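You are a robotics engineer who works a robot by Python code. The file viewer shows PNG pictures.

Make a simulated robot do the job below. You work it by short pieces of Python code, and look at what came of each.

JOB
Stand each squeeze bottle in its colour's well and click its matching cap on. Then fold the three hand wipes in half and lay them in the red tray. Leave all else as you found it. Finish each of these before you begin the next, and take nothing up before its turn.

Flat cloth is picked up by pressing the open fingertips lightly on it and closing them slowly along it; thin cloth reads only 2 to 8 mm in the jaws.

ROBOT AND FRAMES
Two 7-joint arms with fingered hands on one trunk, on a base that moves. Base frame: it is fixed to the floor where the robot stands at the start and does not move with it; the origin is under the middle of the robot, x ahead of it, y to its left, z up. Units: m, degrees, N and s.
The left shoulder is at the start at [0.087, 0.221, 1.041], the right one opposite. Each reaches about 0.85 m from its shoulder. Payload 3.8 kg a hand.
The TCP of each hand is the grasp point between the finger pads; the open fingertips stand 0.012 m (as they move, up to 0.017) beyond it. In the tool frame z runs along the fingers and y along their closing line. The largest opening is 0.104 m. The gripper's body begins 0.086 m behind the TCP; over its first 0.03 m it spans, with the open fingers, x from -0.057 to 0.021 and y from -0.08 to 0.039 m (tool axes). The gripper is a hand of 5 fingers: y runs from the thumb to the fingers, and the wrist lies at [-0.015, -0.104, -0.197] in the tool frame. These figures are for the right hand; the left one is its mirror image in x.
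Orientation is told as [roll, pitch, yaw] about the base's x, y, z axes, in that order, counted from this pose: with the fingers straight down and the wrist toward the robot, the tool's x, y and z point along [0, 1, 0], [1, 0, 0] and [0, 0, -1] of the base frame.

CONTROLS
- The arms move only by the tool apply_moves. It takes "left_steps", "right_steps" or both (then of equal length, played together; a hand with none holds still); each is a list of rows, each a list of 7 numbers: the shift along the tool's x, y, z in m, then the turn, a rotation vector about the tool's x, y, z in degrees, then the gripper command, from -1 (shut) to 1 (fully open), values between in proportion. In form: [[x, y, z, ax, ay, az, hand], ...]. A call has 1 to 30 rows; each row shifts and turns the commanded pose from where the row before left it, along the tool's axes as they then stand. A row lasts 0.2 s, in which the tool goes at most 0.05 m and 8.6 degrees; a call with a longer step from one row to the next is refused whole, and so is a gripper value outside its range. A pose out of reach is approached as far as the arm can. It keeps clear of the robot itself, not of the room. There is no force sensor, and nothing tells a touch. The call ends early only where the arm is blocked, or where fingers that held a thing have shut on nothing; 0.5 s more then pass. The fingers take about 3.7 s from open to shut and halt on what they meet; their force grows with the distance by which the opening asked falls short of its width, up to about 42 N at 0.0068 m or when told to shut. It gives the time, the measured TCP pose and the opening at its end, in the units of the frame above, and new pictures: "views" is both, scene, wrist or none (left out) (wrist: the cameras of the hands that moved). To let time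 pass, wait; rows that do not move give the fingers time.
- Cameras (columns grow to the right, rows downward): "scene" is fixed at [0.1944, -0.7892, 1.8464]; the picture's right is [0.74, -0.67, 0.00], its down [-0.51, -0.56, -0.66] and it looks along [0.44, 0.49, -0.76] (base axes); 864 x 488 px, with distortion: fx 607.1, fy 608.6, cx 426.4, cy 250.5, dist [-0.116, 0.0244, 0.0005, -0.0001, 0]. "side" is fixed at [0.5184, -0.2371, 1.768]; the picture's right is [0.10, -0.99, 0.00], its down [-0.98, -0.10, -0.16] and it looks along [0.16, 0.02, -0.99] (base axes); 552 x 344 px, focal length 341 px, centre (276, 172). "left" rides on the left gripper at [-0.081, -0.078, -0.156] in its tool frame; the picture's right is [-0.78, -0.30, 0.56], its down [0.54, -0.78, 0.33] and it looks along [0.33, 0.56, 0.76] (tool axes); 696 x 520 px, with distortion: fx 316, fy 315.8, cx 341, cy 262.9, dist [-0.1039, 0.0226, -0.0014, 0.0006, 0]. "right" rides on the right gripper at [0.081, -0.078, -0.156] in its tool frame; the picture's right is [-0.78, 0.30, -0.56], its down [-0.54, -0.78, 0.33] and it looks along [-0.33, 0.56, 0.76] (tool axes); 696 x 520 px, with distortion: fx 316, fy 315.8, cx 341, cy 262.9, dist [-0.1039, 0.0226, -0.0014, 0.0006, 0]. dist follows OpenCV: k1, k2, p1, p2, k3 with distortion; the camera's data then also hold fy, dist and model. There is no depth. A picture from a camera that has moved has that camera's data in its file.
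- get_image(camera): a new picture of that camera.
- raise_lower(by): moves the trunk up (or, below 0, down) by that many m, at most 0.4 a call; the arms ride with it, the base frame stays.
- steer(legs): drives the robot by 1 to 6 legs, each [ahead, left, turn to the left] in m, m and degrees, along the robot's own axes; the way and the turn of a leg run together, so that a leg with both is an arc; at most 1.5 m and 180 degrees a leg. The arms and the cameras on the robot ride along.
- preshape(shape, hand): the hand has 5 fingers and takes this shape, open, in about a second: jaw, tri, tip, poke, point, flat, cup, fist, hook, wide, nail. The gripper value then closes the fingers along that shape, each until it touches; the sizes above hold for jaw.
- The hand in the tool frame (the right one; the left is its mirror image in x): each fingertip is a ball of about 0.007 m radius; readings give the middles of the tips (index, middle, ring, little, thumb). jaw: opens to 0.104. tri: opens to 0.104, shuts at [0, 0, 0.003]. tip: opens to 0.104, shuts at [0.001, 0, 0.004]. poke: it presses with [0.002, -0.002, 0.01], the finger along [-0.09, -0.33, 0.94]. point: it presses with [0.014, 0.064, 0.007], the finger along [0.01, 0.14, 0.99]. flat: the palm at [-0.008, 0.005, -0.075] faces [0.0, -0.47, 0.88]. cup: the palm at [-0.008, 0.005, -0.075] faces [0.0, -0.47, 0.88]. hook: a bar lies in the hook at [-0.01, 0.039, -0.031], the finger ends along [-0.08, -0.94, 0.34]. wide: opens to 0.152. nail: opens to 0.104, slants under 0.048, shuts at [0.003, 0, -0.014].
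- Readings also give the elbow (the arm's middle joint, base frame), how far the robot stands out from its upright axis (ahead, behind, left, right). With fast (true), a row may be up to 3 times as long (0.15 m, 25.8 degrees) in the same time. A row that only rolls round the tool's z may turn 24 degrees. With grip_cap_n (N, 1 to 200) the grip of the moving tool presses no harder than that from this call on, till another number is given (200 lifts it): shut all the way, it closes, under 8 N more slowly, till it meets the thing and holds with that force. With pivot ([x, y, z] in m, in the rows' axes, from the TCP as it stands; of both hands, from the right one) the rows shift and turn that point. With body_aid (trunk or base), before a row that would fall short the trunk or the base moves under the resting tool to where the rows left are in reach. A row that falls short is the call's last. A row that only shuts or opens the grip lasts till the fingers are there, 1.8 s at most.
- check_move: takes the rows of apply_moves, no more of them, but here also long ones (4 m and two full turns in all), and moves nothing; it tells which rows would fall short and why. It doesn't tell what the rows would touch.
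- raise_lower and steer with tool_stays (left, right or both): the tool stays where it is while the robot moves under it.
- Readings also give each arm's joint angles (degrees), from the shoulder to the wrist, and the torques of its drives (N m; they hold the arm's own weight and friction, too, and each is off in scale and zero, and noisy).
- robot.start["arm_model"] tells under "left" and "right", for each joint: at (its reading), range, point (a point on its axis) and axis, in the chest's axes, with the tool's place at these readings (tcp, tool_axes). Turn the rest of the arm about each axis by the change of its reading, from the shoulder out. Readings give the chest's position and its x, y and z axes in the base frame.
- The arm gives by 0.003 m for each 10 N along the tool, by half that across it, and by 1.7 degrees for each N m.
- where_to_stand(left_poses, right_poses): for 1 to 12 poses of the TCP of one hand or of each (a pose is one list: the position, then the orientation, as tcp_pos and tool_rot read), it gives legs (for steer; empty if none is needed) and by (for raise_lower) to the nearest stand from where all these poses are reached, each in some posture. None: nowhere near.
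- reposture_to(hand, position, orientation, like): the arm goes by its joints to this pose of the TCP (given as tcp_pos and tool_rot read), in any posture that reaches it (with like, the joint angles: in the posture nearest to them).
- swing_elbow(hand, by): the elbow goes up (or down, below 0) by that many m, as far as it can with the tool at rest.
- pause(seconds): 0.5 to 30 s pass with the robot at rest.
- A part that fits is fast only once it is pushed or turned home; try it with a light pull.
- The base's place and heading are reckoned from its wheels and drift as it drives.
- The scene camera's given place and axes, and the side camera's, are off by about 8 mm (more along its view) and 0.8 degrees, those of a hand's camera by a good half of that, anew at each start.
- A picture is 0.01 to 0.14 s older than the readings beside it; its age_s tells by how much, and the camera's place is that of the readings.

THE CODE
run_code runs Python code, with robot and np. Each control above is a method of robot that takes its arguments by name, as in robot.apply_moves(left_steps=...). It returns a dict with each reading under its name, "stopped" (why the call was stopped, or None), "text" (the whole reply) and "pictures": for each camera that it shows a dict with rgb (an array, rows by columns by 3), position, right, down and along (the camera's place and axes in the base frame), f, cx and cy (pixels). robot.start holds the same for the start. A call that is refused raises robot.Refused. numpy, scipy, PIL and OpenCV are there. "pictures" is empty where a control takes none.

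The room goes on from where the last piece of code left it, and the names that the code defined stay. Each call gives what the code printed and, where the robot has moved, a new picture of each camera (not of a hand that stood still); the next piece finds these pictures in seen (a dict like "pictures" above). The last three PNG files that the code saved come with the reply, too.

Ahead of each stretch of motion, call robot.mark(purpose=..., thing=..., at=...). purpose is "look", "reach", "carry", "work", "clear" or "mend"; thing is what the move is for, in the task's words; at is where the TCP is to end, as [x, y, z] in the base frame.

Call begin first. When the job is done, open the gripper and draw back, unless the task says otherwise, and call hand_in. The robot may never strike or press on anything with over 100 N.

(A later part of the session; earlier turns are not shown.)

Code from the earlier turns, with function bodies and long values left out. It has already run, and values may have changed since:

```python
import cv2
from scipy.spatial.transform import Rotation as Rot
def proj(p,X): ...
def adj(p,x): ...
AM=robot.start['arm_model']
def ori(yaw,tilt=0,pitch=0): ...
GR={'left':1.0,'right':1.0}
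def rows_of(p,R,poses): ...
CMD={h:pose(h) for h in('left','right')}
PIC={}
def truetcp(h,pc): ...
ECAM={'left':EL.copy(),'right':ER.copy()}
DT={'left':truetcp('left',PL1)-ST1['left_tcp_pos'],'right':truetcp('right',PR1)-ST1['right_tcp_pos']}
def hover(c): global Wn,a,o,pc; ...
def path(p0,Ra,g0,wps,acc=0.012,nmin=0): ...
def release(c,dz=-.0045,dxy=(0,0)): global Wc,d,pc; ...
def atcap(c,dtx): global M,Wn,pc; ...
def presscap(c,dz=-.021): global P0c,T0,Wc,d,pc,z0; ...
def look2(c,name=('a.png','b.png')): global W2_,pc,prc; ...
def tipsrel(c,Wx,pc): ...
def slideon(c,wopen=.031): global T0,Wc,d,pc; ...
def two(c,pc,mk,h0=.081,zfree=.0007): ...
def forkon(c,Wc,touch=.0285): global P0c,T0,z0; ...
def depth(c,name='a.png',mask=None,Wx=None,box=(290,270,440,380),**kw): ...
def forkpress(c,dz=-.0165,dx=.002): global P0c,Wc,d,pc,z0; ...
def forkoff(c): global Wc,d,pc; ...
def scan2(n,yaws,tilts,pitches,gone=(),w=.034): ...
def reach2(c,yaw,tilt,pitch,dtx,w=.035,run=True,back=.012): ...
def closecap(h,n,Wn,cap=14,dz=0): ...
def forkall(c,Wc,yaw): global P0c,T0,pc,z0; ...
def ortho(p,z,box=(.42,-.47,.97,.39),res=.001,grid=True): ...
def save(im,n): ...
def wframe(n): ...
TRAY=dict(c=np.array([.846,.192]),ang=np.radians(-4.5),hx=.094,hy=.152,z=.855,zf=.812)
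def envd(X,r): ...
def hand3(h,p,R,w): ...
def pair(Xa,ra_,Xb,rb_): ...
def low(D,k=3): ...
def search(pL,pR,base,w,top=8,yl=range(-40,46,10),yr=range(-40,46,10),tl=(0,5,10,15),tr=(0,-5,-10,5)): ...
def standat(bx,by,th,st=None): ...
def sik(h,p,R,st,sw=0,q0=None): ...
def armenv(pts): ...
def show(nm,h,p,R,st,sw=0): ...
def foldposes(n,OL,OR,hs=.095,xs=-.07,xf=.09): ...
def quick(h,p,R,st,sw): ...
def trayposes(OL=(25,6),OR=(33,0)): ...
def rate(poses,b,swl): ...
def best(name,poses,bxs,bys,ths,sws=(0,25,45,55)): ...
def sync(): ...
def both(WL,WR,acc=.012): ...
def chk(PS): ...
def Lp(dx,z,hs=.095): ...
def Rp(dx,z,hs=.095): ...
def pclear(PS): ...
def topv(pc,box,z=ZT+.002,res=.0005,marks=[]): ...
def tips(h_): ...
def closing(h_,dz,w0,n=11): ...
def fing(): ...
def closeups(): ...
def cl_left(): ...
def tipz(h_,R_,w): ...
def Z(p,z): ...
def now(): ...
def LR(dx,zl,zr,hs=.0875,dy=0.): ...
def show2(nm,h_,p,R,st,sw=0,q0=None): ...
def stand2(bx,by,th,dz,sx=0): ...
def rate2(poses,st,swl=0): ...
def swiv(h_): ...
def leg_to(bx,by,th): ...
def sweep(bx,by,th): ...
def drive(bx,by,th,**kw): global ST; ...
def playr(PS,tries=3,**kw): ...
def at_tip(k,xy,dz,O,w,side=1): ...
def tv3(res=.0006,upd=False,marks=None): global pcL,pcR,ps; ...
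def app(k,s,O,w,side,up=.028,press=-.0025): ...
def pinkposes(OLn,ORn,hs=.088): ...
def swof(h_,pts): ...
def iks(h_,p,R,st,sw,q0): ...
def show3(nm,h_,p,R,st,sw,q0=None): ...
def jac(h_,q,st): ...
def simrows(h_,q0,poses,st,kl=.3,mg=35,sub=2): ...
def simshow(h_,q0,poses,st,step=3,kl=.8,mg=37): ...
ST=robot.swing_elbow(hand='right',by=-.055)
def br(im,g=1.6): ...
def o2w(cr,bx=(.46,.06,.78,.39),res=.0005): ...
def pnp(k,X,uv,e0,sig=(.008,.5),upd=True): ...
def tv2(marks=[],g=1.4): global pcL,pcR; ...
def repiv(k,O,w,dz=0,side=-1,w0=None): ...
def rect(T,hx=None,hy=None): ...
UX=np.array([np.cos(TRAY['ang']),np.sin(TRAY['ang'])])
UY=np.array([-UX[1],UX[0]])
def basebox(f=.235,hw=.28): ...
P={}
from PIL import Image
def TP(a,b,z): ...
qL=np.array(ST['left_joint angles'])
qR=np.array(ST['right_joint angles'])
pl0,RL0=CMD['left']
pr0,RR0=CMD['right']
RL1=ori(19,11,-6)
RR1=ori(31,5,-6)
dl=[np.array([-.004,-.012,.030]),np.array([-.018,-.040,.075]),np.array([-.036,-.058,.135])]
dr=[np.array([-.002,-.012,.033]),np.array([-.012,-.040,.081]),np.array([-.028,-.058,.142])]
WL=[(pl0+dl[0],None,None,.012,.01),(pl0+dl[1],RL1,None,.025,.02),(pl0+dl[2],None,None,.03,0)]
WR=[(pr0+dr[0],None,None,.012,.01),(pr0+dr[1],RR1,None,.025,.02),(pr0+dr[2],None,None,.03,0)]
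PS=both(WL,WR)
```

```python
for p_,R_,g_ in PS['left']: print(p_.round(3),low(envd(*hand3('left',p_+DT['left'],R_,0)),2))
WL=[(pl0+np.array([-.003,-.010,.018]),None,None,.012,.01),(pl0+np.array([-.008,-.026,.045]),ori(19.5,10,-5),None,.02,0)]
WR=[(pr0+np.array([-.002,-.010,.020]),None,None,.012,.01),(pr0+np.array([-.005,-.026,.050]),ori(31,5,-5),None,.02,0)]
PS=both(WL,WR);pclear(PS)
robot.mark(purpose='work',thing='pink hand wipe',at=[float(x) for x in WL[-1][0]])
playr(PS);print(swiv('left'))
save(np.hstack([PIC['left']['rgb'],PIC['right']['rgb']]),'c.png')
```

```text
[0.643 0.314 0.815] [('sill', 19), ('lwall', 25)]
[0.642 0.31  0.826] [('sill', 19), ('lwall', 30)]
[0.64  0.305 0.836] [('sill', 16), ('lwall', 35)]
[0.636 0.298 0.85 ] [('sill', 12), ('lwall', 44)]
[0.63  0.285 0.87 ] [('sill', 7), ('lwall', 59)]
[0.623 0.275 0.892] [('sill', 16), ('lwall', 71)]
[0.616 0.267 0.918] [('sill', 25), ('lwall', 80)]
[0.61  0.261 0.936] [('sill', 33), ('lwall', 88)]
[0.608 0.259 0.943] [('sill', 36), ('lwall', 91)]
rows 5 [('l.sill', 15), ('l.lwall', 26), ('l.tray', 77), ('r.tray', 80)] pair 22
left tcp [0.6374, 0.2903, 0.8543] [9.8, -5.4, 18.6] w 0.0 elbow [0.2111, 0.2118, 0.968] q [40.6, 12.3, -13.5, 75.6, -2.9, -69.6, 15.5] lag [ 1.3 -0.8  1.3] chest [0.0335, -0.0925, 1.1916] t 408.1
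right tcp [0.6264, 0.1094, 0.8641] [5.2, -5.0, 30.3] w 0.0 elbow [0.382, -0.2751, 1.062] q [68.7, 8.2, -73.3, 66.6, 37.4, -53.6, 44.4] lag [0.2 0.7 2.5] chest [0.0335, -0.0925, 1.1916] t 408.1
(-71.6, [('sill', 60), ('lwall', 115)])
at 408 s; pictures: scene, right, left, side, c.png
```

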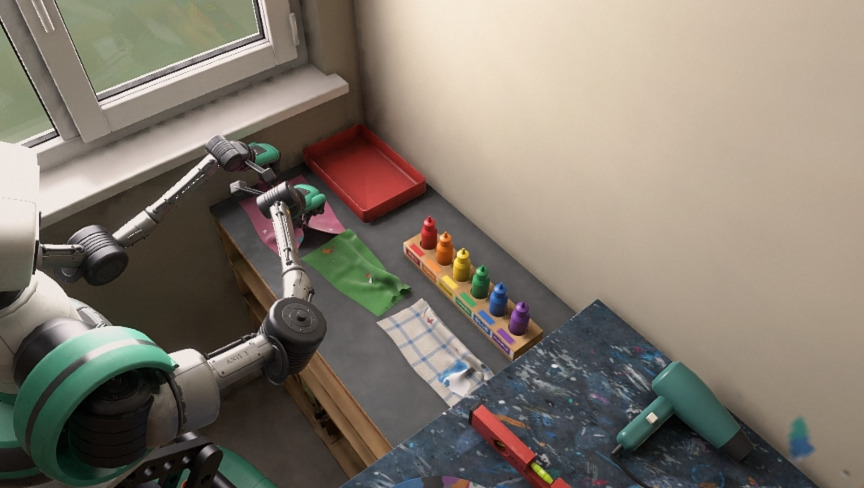

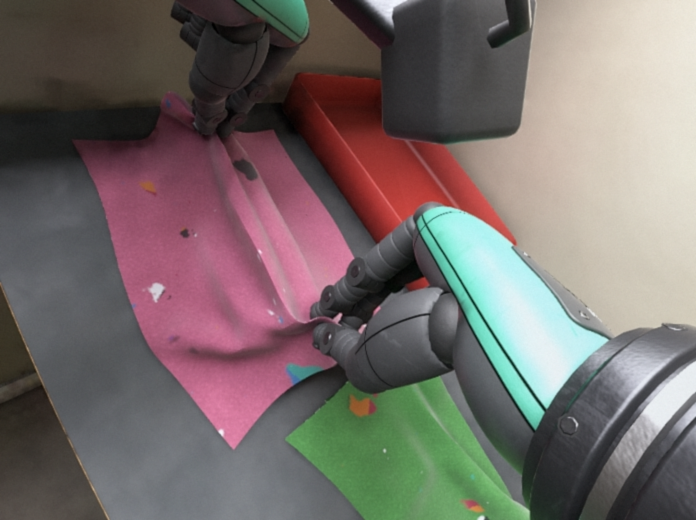

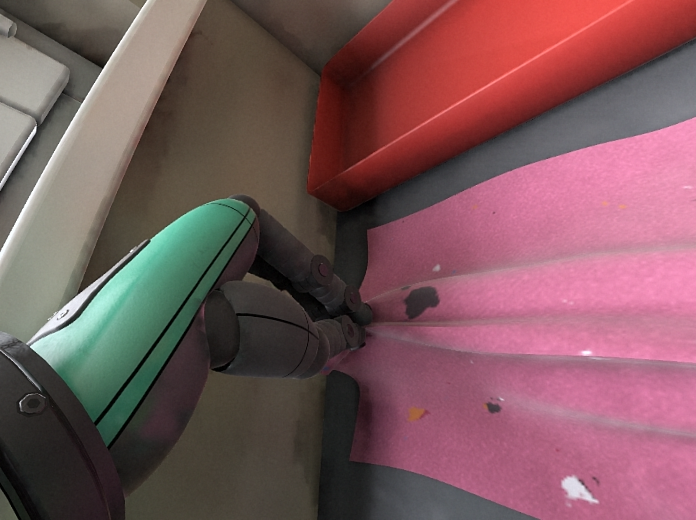

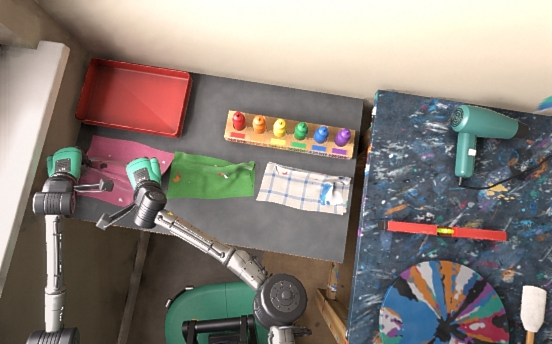

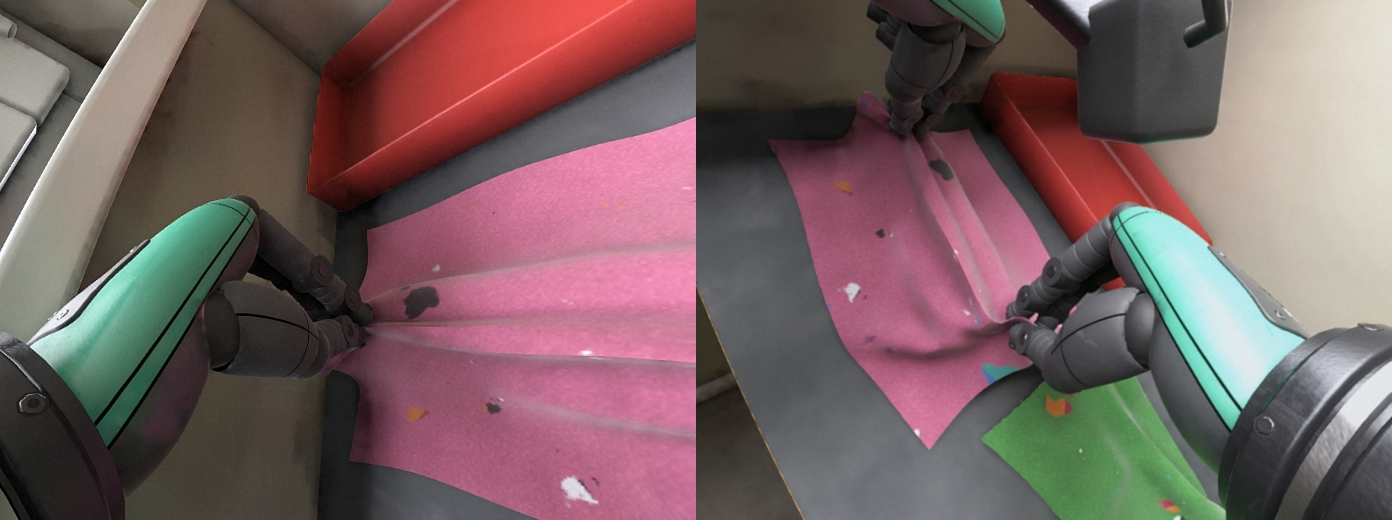

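```python
WL=[(pl0+np.array([-.016,-.042,.072]),RL1,None,.02,.02),(pl0+np.array([-.036,-.058,.135]),None,None,.03,0)]
WR=[(pr0+np.array([-.011,-.042,.078]),RR1,None,.02,.02),(pr0+np.array([-.028,-.058,.142]),None,None,.03,0)]
PS=both(WL,WR)
if pclear(PS)>.008:
    robot.mark(purpose='work',thing='pink hand wipe',at=[float(x) for x in WL[-1][0]])
    playr(PS);print(swiv('left'))
    sweep(0.185,-0.06,9)
```

```text
rows 6 [('l.sill', 12), ('l.lwall', 56), ('l.tray', 97), ('r.tray', 100)] pair 18
left tcp [0.6089, 0.2584, 0.9449] [10.7, -6.0, 18.0] w 0.0 elbow [0.2139, 0.2111, 0.9711] q [41.5, 12.0, -14.1, 91.9, -3.4, -86.1, 14.2] lag [ 0.8 -0.7  1.9] chest [0.0334, -0.0927, 1.1915] t 409.8
right tcp [0.6025, 0.077, 0.9565] [5.4, -6.1, 30.2] w 0.0 elbow [0.3939, -0.3249, 1.0861] q [72.9, 18.1, -69.2, 86.2, 41.0, -65.8, 47.4] lag [-0.7  0.3  2.9] chest [0.0334, -0.0927, 1.1915] t 409.8
(-72.1, [('sill', 61), ('lwall', 116)])
left [0.772 0.272 0.944] elbow [0.372 0.246 0.971]
right [0.759 0.09  0.953] elbow [ 0.533 -0.296  1.086]
[('l.sill', 13), ('larm.sill', 18), ('l.lwall', 67), ('larm.lwall', 73)]
at 410 s; pictures: scene, right, left, side
```

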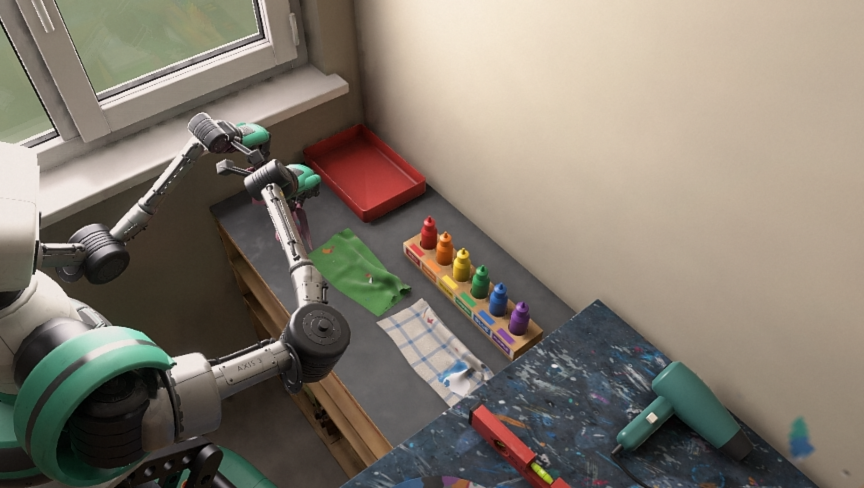

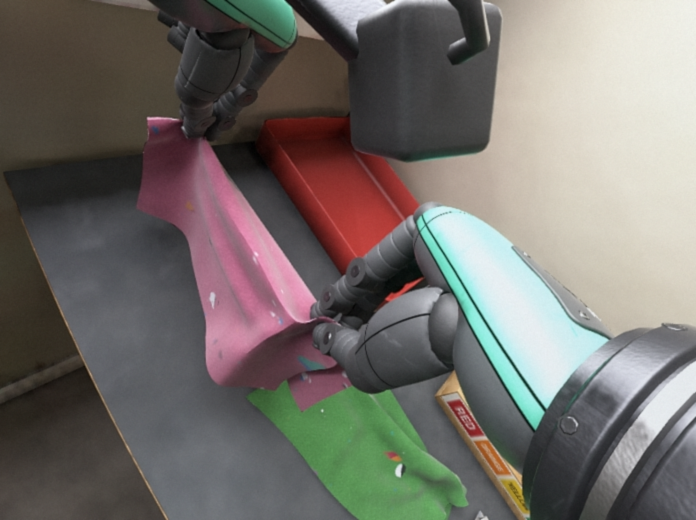

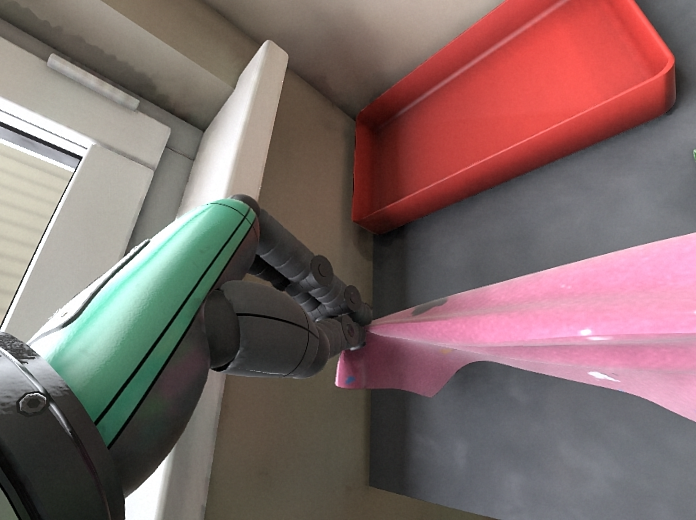

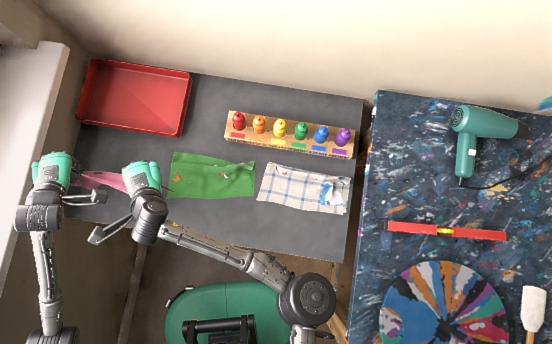

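```python
for (yl,tl,yr,tr,pit) in [(18,11,31,5,-14),(18,18,31,12,-14),(15,20,28,14,-14),(10,22,26,16,-14),(10,20,28,10,-14),(5,22,26,14,-14)]:
    out=[]
    for a,z in[(-.08,.955),(-.06,.92),(-.04,.89),(0,.855),(.042,.826)]:
        HL=hand3('left',TP(a,.088,z),ori(yl,tl,pit),0 if a<.04 else .03);HR=hand3('right',TP(a,-.083,z),ori(yr,tr,pit),0 if a<.04 else .03)
        e=envd(*HL);out.append((round(e['sill']*1000),round(e['tray']*1000),round(envd(*HR)['tray']*1000)))
    print(yl,tl,yr,tr,out,'pair',round(pair(*HL,*HR)*1000))
```

```text
18 11 31 5 [(-4, 90, 90), (-11, 58, 58), (-10, 45, 45), (20, 35, 36), (41, 5, 4)] pair 25
18 18 31 12 [(1, 90, 90), (-3, 58, 58), (-1, 45, 45), (23, 35, 34), (49, 4, 1)] pair 18
15 20 28 14 [(2, 90, 90), (-1, 58, 58), (2, 45, 45), (24, 36, 33), (49, 4, 0)] pair 17
10 22 26 16 [(4, 90, 90), (0, 58, 58), (5, 45, 45), (25, 36, 31), (50, 4, -1)] pair 24
10 20 28 10 [(2, 90, 90), (-2, 58, 58), (2, 45, 45), (24, 36, 36), (47, 5, 1)] pair 20
5 22 26 14 [(4, 90, 90), (1, 58, 58), (5, 45, 45), (25, 37, 33), (41, 5, 0)] pair 23
at 410 s; pictures: none, as the robot has not moved
```

```python
for k in('left','right'): PIC[k]=robot.get_image(camera=k)['pictures'][k]
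print(ECAM)
```

```text
{'left': array([-0.0011, -0.0054,  0.0025,  0.0109, -0.0094,  0.0053]), 'right': array([-0.0078, -0.0031,  0.0081,  0.0136,  0.0107, -0.0083])}
at 412 s; pictures: none, as the robot has not moved
```

```python
def ovl(pc,lines,s=2,g=1.2):
    im=cv2.resize(br(pc['rgb'],g),None,fx=s,fy=s,interpolation=cv2.INTER_CUBIC)
    for L,col in lines:
        L=np.array(L)
        for i in range(len(L)-1):
            X=np.linspace(L[i],L[i+1],25);ok=(X-pc['position'])@pc['along']>.03
            for q_ in proj(pc,X)[ok]:
                if np.all(abs(q_)<2000): cv2.circle(im,(int((q_[0]+.5)*s),int((q_[1]+.5)*s)),1,col,-1)
    return im
def trayl():
    r_=rect(TRAY);r_=np.c_[np.vstack([r_,r_[:1]]),[TRAY['z']]*5];return [(r_,(0,255,255))]
sl=lambda z:[[x,.345-.0635*(x-.27),z] for x in(.55,.905)]
LN=trayl()+[(sl(.98),(0,255,0)),(sl(1.006),(0,0,255))]
pcL=adj(PIC['left'],ECAM['left']);pcR=adj(PIC['right'],ECAM['right'])
print('true by cam',truetcp('left',pcL).round(4),truetcp('right',pcR).round(4),ST['left_tcp_pos'],ST['right_tcp_pos'])
save(ovl(pcL,LN),'a.png');save(ovl(pcR,LN),'b.png')
```

```text
true by cam [0.6057 0.2452 0.9574] [0.5924 0.0767 0.9621] [0.6089, 0.2584, 0.9449] [0.6025, 0.077, 0.9565]
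at 412 s; pictures: a.png, b.png
```

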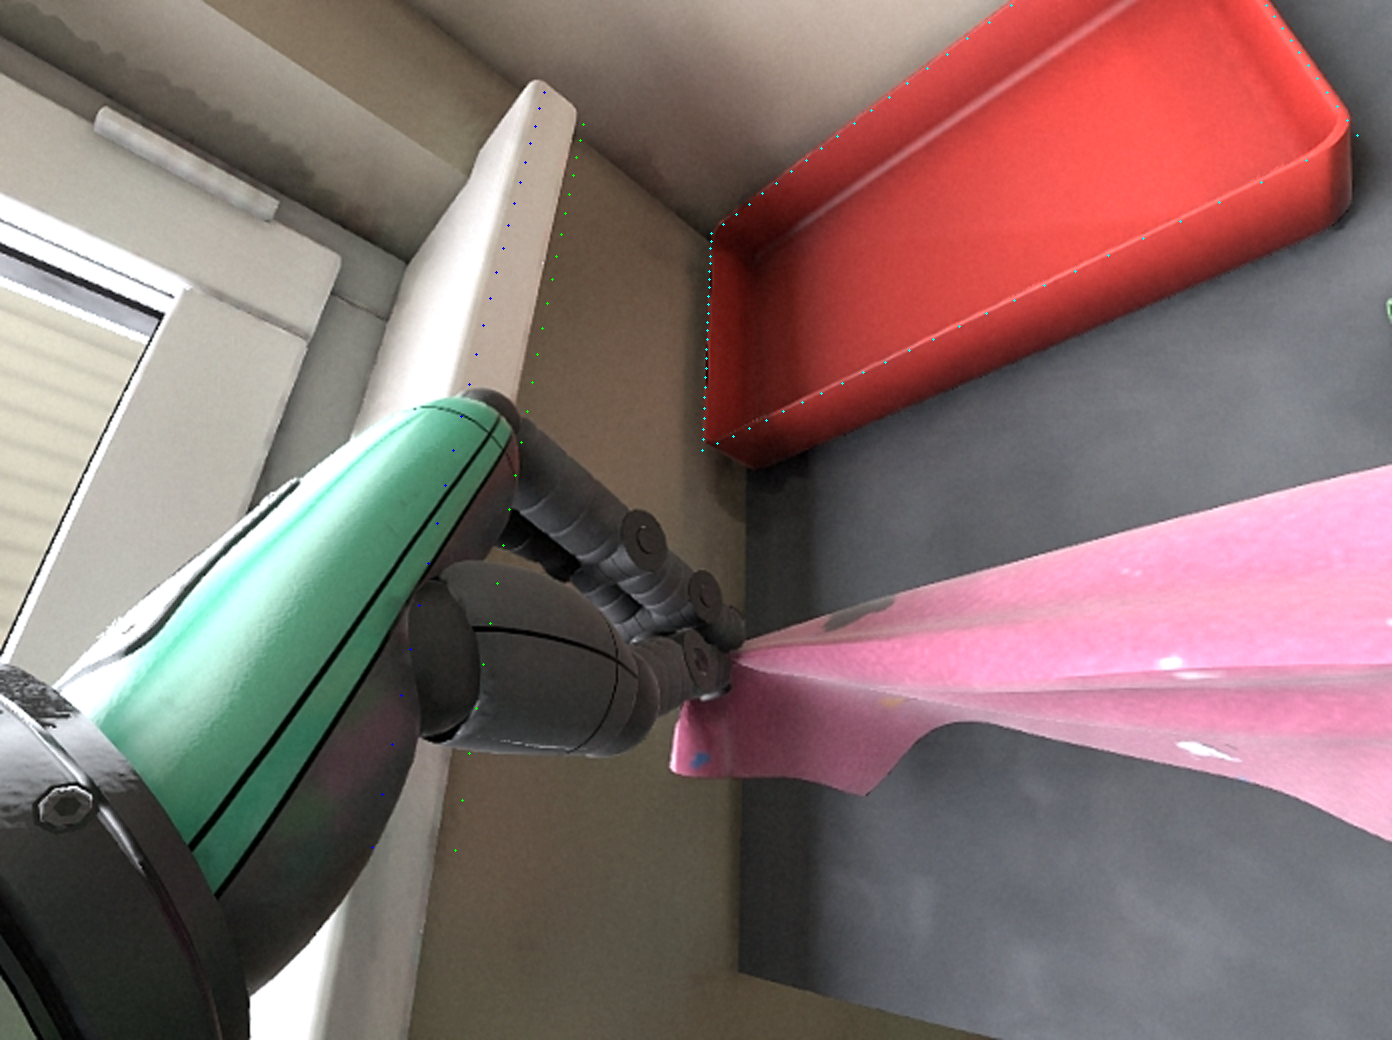

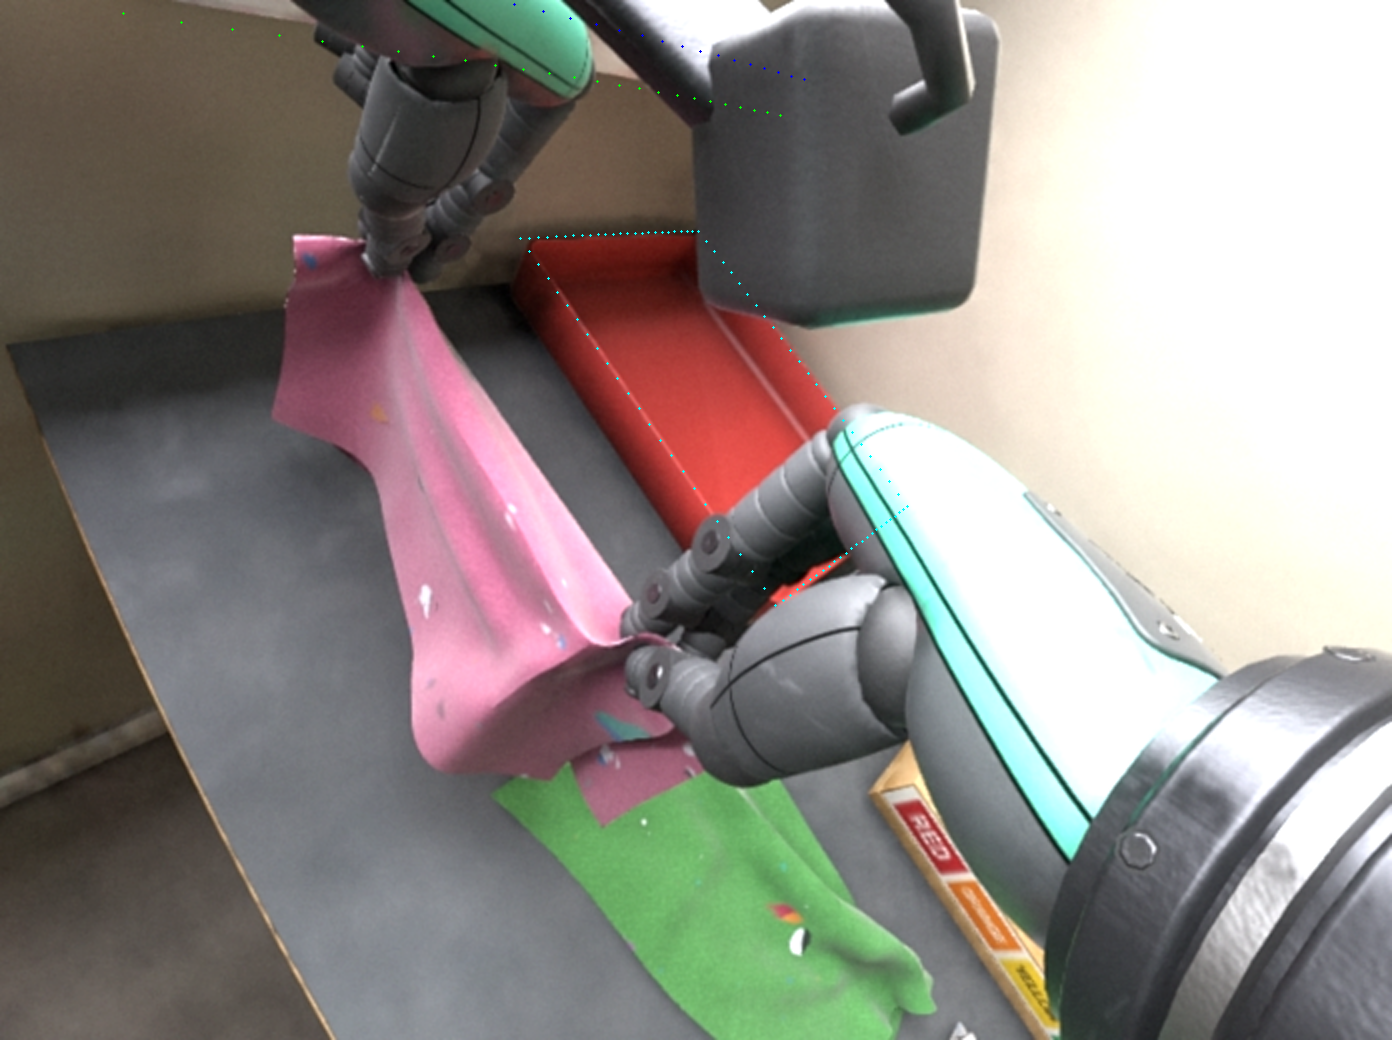

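```python
BT=(0.183,-0.066,9.2)
def pre(p,R,B=None):
    B=B or BT;x,y,t=ST['robot x, y, heading'];Rz=Rot.from_euler('z',t-B[2],degrees=True).as_matrix()
    return Rz@(np.array(p)-[B[0],B[1],0])+[x,y,0],Rz@R
OLt=ori(15,18,-14);ORt=ori(28,11,-14)
print('pair',pair(*hand3('left',TP(0,.084,.88),OLt,0),*hand3('right',TP(0,-.087,.88),ORt,0)))
pL,RL=pre(TP(-.012,.084,.879)-DT['left'],OLt);pR,RR_=pre(TP(-.012,-.087,.879)-DT['right'],ORt)
print(pL,pR)
cl,cr=CMD['left'][0],CMD['right'][0]
mid=lambda a,b:a+(b-a)*[.35,.3,.42]
WL=[(mid(cl,pL),None,None,.02,.03),(pL,RL,None,.02,0)];WR=[(mid(cr,pR),None,None,.02,.03),(pR,RR_,None,.02,0)]
WL=[(pL,RL,None,.016,0)];WR=[(pR,RR_,None,.016,0)]
PS=both(WL,WR);pclear(PS)
QL=simshow('left',np.array(ST['left_joint angles']),PS['left'],ST,2);QR=simshow('right',np.array(ST['right_joint angles']),PS['right'],ST,3)
print(robot.check_move(**{h+'_steps':rows_of(*CMD[h],PS[h]) for h in PS})['text'][:200])
st=standat(*BT)
for h,Q,b,O in(('left',QL,.084,OLt),('right',QR,-.087,ORt)):
    p0=TP(-.012,b,.879)-DT[h];PP=path(p0,O,-1,[(TP(.042,b,.826)-DT[h],None,None,.015,0)])
    simshow(h,Q[-1],PP,st,3)
```

```text
pair 0.016629828598140575
[0.6864 0.2751 0.8662] [0.6879 0.0917 0.8732]
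rows 9 [('l.sill', 27), ('r.tray', 50), ('l.tray', 55), ('l.lwall', 78)] pair 16
    0 [0.61 0.26 0.94] [ 41  13 -14  92  -3 -85  14] sw -71 err 0 elbow [0.21 0.22 0.97] [('sill', 56)]
    2 [0.63 0.26 0.92] [ 41  13 -16  87  -4 -78  15] sw -70 err 0 elbow [0.21 0.22 0.97] [('sill', 57)]
    4 [0.65 0.27 0.9 ] [ 42  13 -18  81  -6 -72  16] sw -69 err 0 elbow [0.22 0.22 0.97] [('sill', 57)]
    6 [0.67 0.27 0.88] [ 44  13 -20  74  -8 -65  17] sw -67 err 0 elbow [0.22 0.21 0.98] [('sill', 59)]
    8 [0.69 0.28 0.87] [ 45  12 -22  69  -9 -60  19] sw -66 err 0 elbow [0.23 0.21 0.98] [('sill', 60)]
    8 [0.69 0.28 0.87] [ 45  12 -22  69  -9 -60  19] sw -66 err 0 elbow [0.23 0.21 0.98] [('sill', 60)]
    0 [0.61 0.08 0.95] [ 73  17 -70  85  40 -65  48] sw -25 err 0 elbow [ 0.4  -0.32  1.08] [('hi', 150)]
    3 [0.64 0.08 0.92] [ 70  15 -70  77  37 -56  47] sw -26 err 0 elbow [ 0.39 -0.31  1.07] [('hi', 145)]
    6 [0.67 0.09 0.89] [ 68  12 -70  67  36 -46  45] sw -26 err 0 elbow [ 0.39 -0.29  1.06] [('hi', 147)]
    8 [0.69 0.09 0.87] [ 68  10 -70  61  36 -40  44] sw -27 err 0 elbow [ 0.38 -0.28  1.06] [('hi', 153)]
every row is in reach
left fingertips at the last pose, as now bent (base frame): [[0.69, 0.267, 0.862], [0.682, 0.283, 0.868], [0.668, 0.273, 0.936], [0.662, 0.282, 0.944], [0.68, 0.274, 0.862]]
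righ
    0 [0.85 0.29 0.86] [ 47  12 -23  66  -9 -58  19] sw -66 err 0 elbow [0.39 0.24 0.99] [('sill', 25)]
    3 [0.88 0.29 0.83] [ 54   8 -26  47 -11 -48  24] sw -64 err 0 elbow [0.42 0.22 1.01] [('sill', 40)]
    5 [0.9  0.28 0.81] [ 61   5 -29  31 -12 -41  28] sw -62 err 0 elbow [0.44 0.21 1.04] [('sill', 58)]
    0 [0.84 0.1  0.87] [ 68   9 -71  58  37 -38  43] sw -26 err 0 elbow [ 0.52 -0.26  1.06] [('bottles', 95)]
    3 [0.88 0.1  0.84] [ 70   1 -72  38  49 -29  30] sw -25 err 0 elbow [ 0.52 -0.21  1.07] [('bottles', 65)]
    5 [0.89 0.1  0.82] [ 74 -14 -66   7  72 -21  -3] sw 149 err 4 elbow [ 0.5  -0.14  1.09] [('bottles', 60)]
at 412 s; pictures: scene, side
```

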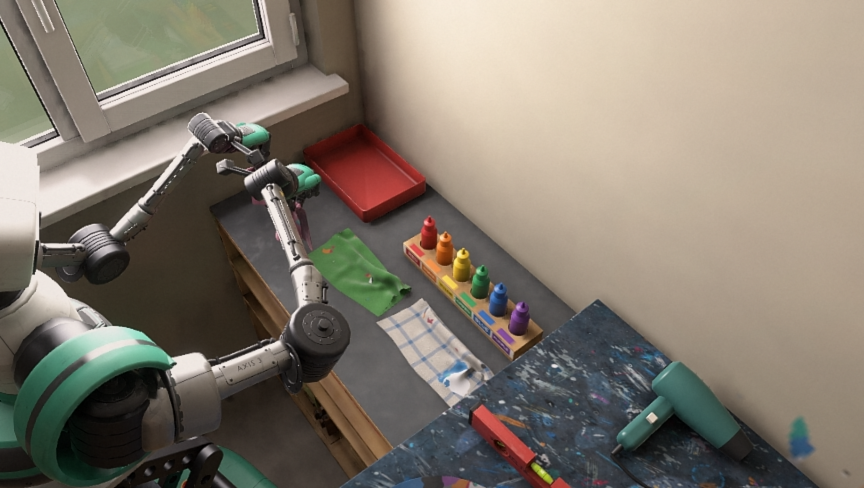

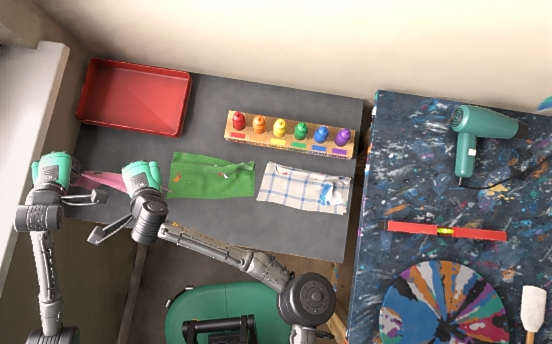

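```python
BT=(0.184,-0.0709,11.0)
pL,RL=pre(TP(-.014,.084,.879)-DT['left'],OLt);pR,RR_=pre(TP(-.014,-.087,.879)-DT['right'],ORt)
WL=[(pL,RL,None,.016,0)];WR=[(pR,RR_,None,.016,0)]
PS=both(WL,WR);m=pclear(PS)
QL=simrows('left',np.array(ST['left_joint angles']),PS['left'],ST,.8,37);QR=simrows('right',np.array(ST['right_joint angles']),PS['right'],ST,.8,37)
st=standat(*BT);OLe=ori(15,17,-21);ORe=ori(28,10,-21)
for h,Q,b,O,Oe in(('left',QL,.084,OLt,OLe),('right',QR,-.087,ORt,ORe)):
    p0=TP(-.014,b,.879)-DT[h];PP=path(p0,O,-1,[(TP(.044,b,.826)-DT[h],Oe,None,.015,0)])
    simshow(h,Q[-1],PP,st,3)
print(pair(*hand3('left',TP(0,.084,.88),OLe,0),*hand3('right',TP(0,-.087,.88),ORe,0)))
if m>.012:
    robot.mark(purpose='carry',thing='pink hand wipe',at=[float(x) for x in TP(.044,.084,.826)])
    playr(PS);print(swiv('left'));sweep(*BT)
```

```text
rows 9 [('l.sill', 36), ('r.tray', 47), ('l.tray', 48), ('l.lwall', 91)] pair 16
    0 [0.85 0.29 0.86] [ 48  11 -25  65  -9 -57  20] sw -65 err 0 elbow [0.38 0.24 0.99] [('sill', 27)]
    3 [0.88 0.29 0.83] [ 53   8 -28  48 -13 -43  27] sw -62 err 0 elbow [0.4  0.22 1.01] [('sill', 38)]
    5 [0.9  0.28 0.81] [ 58   6 -31  36 -17 -35  34] sw -60 err 0 elbow [0.42 0.21 1.03] [('sill', 51)]
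    0 [0.84 0.1  0.87] [ 67  12 -70  62  34 -39  46] sw -27 err 0 elbow [ 0.53 -0.27  1.06] [('bottles', 94)]
    3 [0.88 0.1  0.84] [ 67   6 -71  47  33 -27  44] sw -26 err 0 elbow [ 0.52 -0.24  1.05] [('bottles', 59)]
    5 [0.89 0.1  0.82] [ 68   2 -73  35  36 -19  41] sw -24 err 0 elbow [ 0.52 -0.21  1.06] [('bottles', 44)]
0.022115426693873463
left tcp [0.6959, 0.2589, 0.8688] [18.2, -13.5, 10.5] w 0.0 elbow [0.2403, 0.2102, 0.9941] q [48.6, 11.9, -26.8, 65.3, -7.5, -59.0, 20.6] lag [ 1.  -0.7  2.6] chest [0.0334, -0.0926, 1.1916] t 414.6
right tcp [0.6894, 0.0769, 0.8763] [11.5, -13.6, 25.4] w 0.0 elbow [0.381, -0.301, 1.055] q [66.6, 12.9, -68.6, 63.3, 36.0, -40.9, 44.2] lag [-1.1  0.6  3.1] chest [0.0334, -0.0926, 1.1916] t 414.6
(-62.6, [('sill', 61), ('lwall', 116)])
left [0.845 0.283 0.867] elbow [0.385 0.239 0.993]
right [0.839 0.1   0.872] elbow [ 0.527 -0.271  1.055]
[('l.sill', 11), ('r.tray', 13), ('l.tray', 14), ('larm.sill', 23)]
at 415 s; pictures: scene, right, left, side
```

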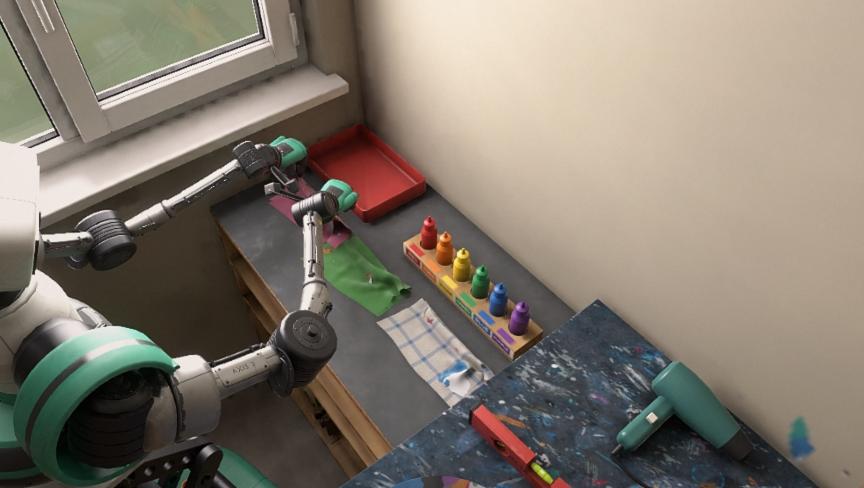

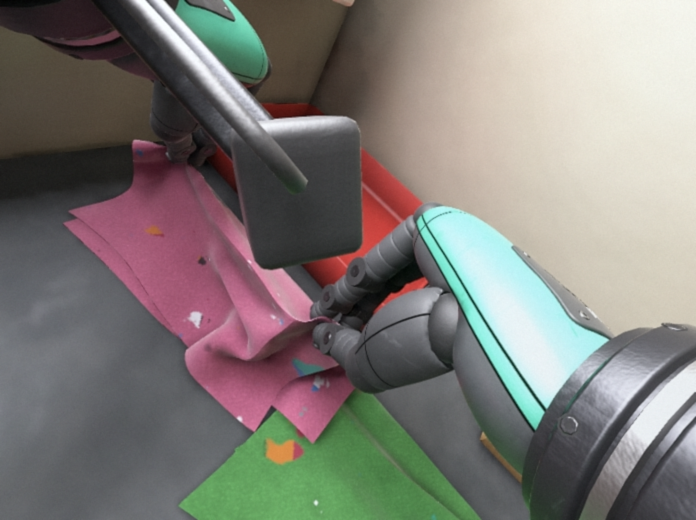

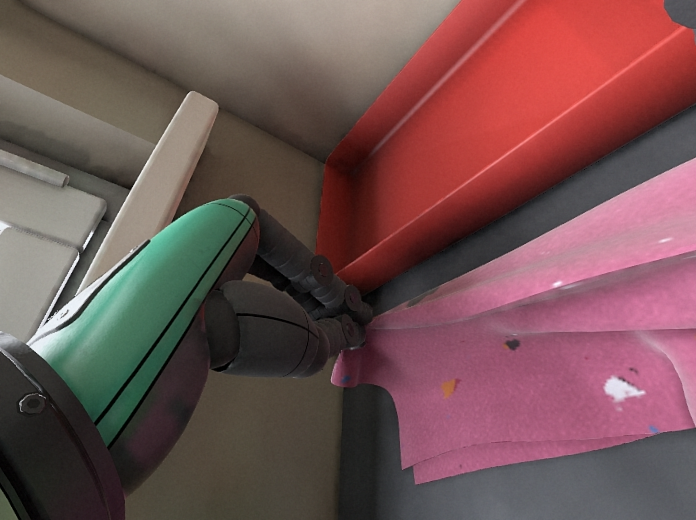

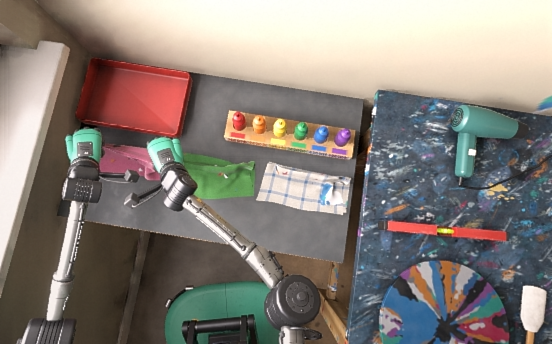

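```python
box=(.54,.80,-.02,.36)
mk=[(CMD[h][0]+DT[h])[:2] for h in('left','right')]
try:
    tv2(mk)
except Exception as e: print(e,box)
```

```text
OpenCV(4.12.0) /io/opencv/modules/imgproc/src/imgwarp.cpp:1703: error: (-215:Assertion failed) !_map1.empty() in function 'remap'
 (0.54, 0.8, -0.02, 0.36)
at 415 s; pictures: none, as the robot has not moved
```

```python
box=(.54,-.02,.80,.36)
tv2(mk)
```

```text
at 415 s; pictures: t1.png
```

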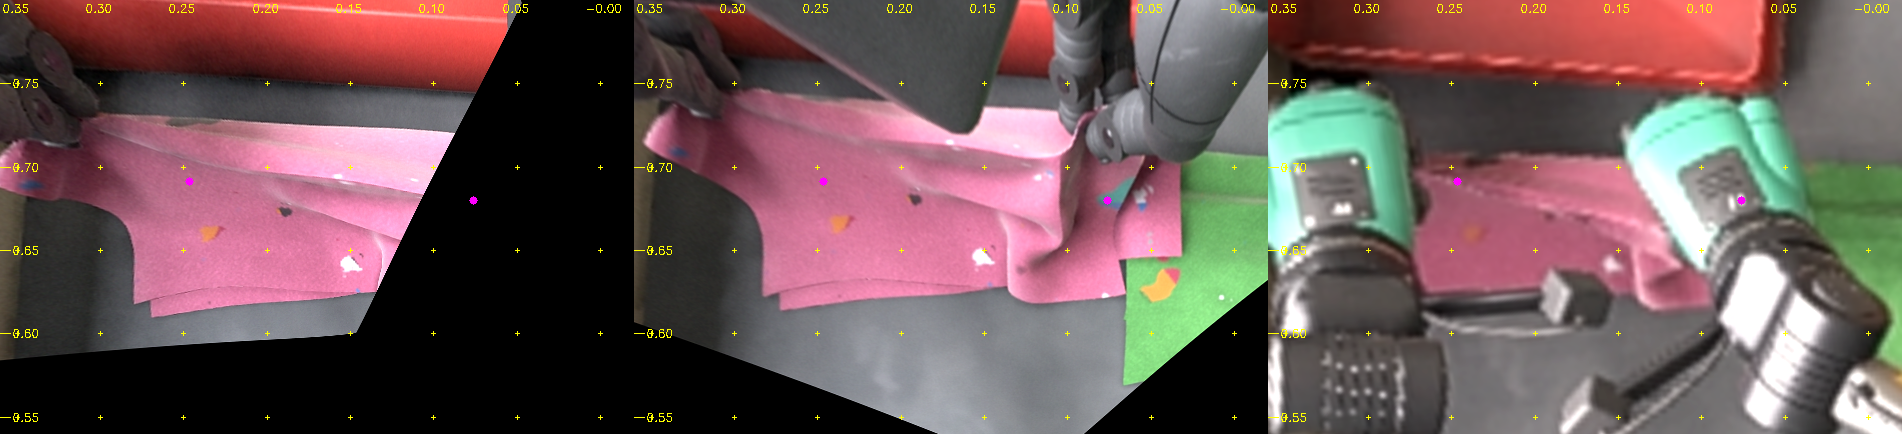

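```python
robot.mark(purpose='carry',thing='pink hand wipe',at=[float(x) for x in TP(-.014,.084,.879)])
drive(*BT);print(swiv('left'))
for k in('left','right'): PIC[k]=robot.get_image(camera=k)['pictures'][k]
pcL=adj(PIC['left'],ECAM['left']);pcR=adj(PIC['right'],ECAM['right'])
save(ovl(pcL,LN),'a.png');save(ovl(pcR,LN),'b.png')
```

```text
leg [ 0.148 -0.     0.   ]
None [0.1884, -0.073, 11.0]
left tcp [0.8408, 0.2885, 0.8688] [18.2, -13.5, 10.6] w 0.0 elbow [0.3859, 0.2381, 0.9939] q [48.8, 11.8, -26.8, 64.7, -7.4, -58.7, 20.5] lag [0. 0. 0.] chest [0.1776, -0.0652, 1.1916] t 417.2
right tcp [0.8353, 0.1064, 0.876] [11.5, -13.7, 25.5] w 0.0 elbow [0.528, -0.2699, 1.0549] q [66.7, 12.5, -68.6, 62.5, 36.2, -40.5, 43.8] lag [0. 0. 0.] chest [0.1776, -0.0652, 1.1916] t 417.2
(-62.6, [('sill', 24), ('lwall', 79)])
at 417 s; pictures: scene, right, left, side, a.png, b.png
```

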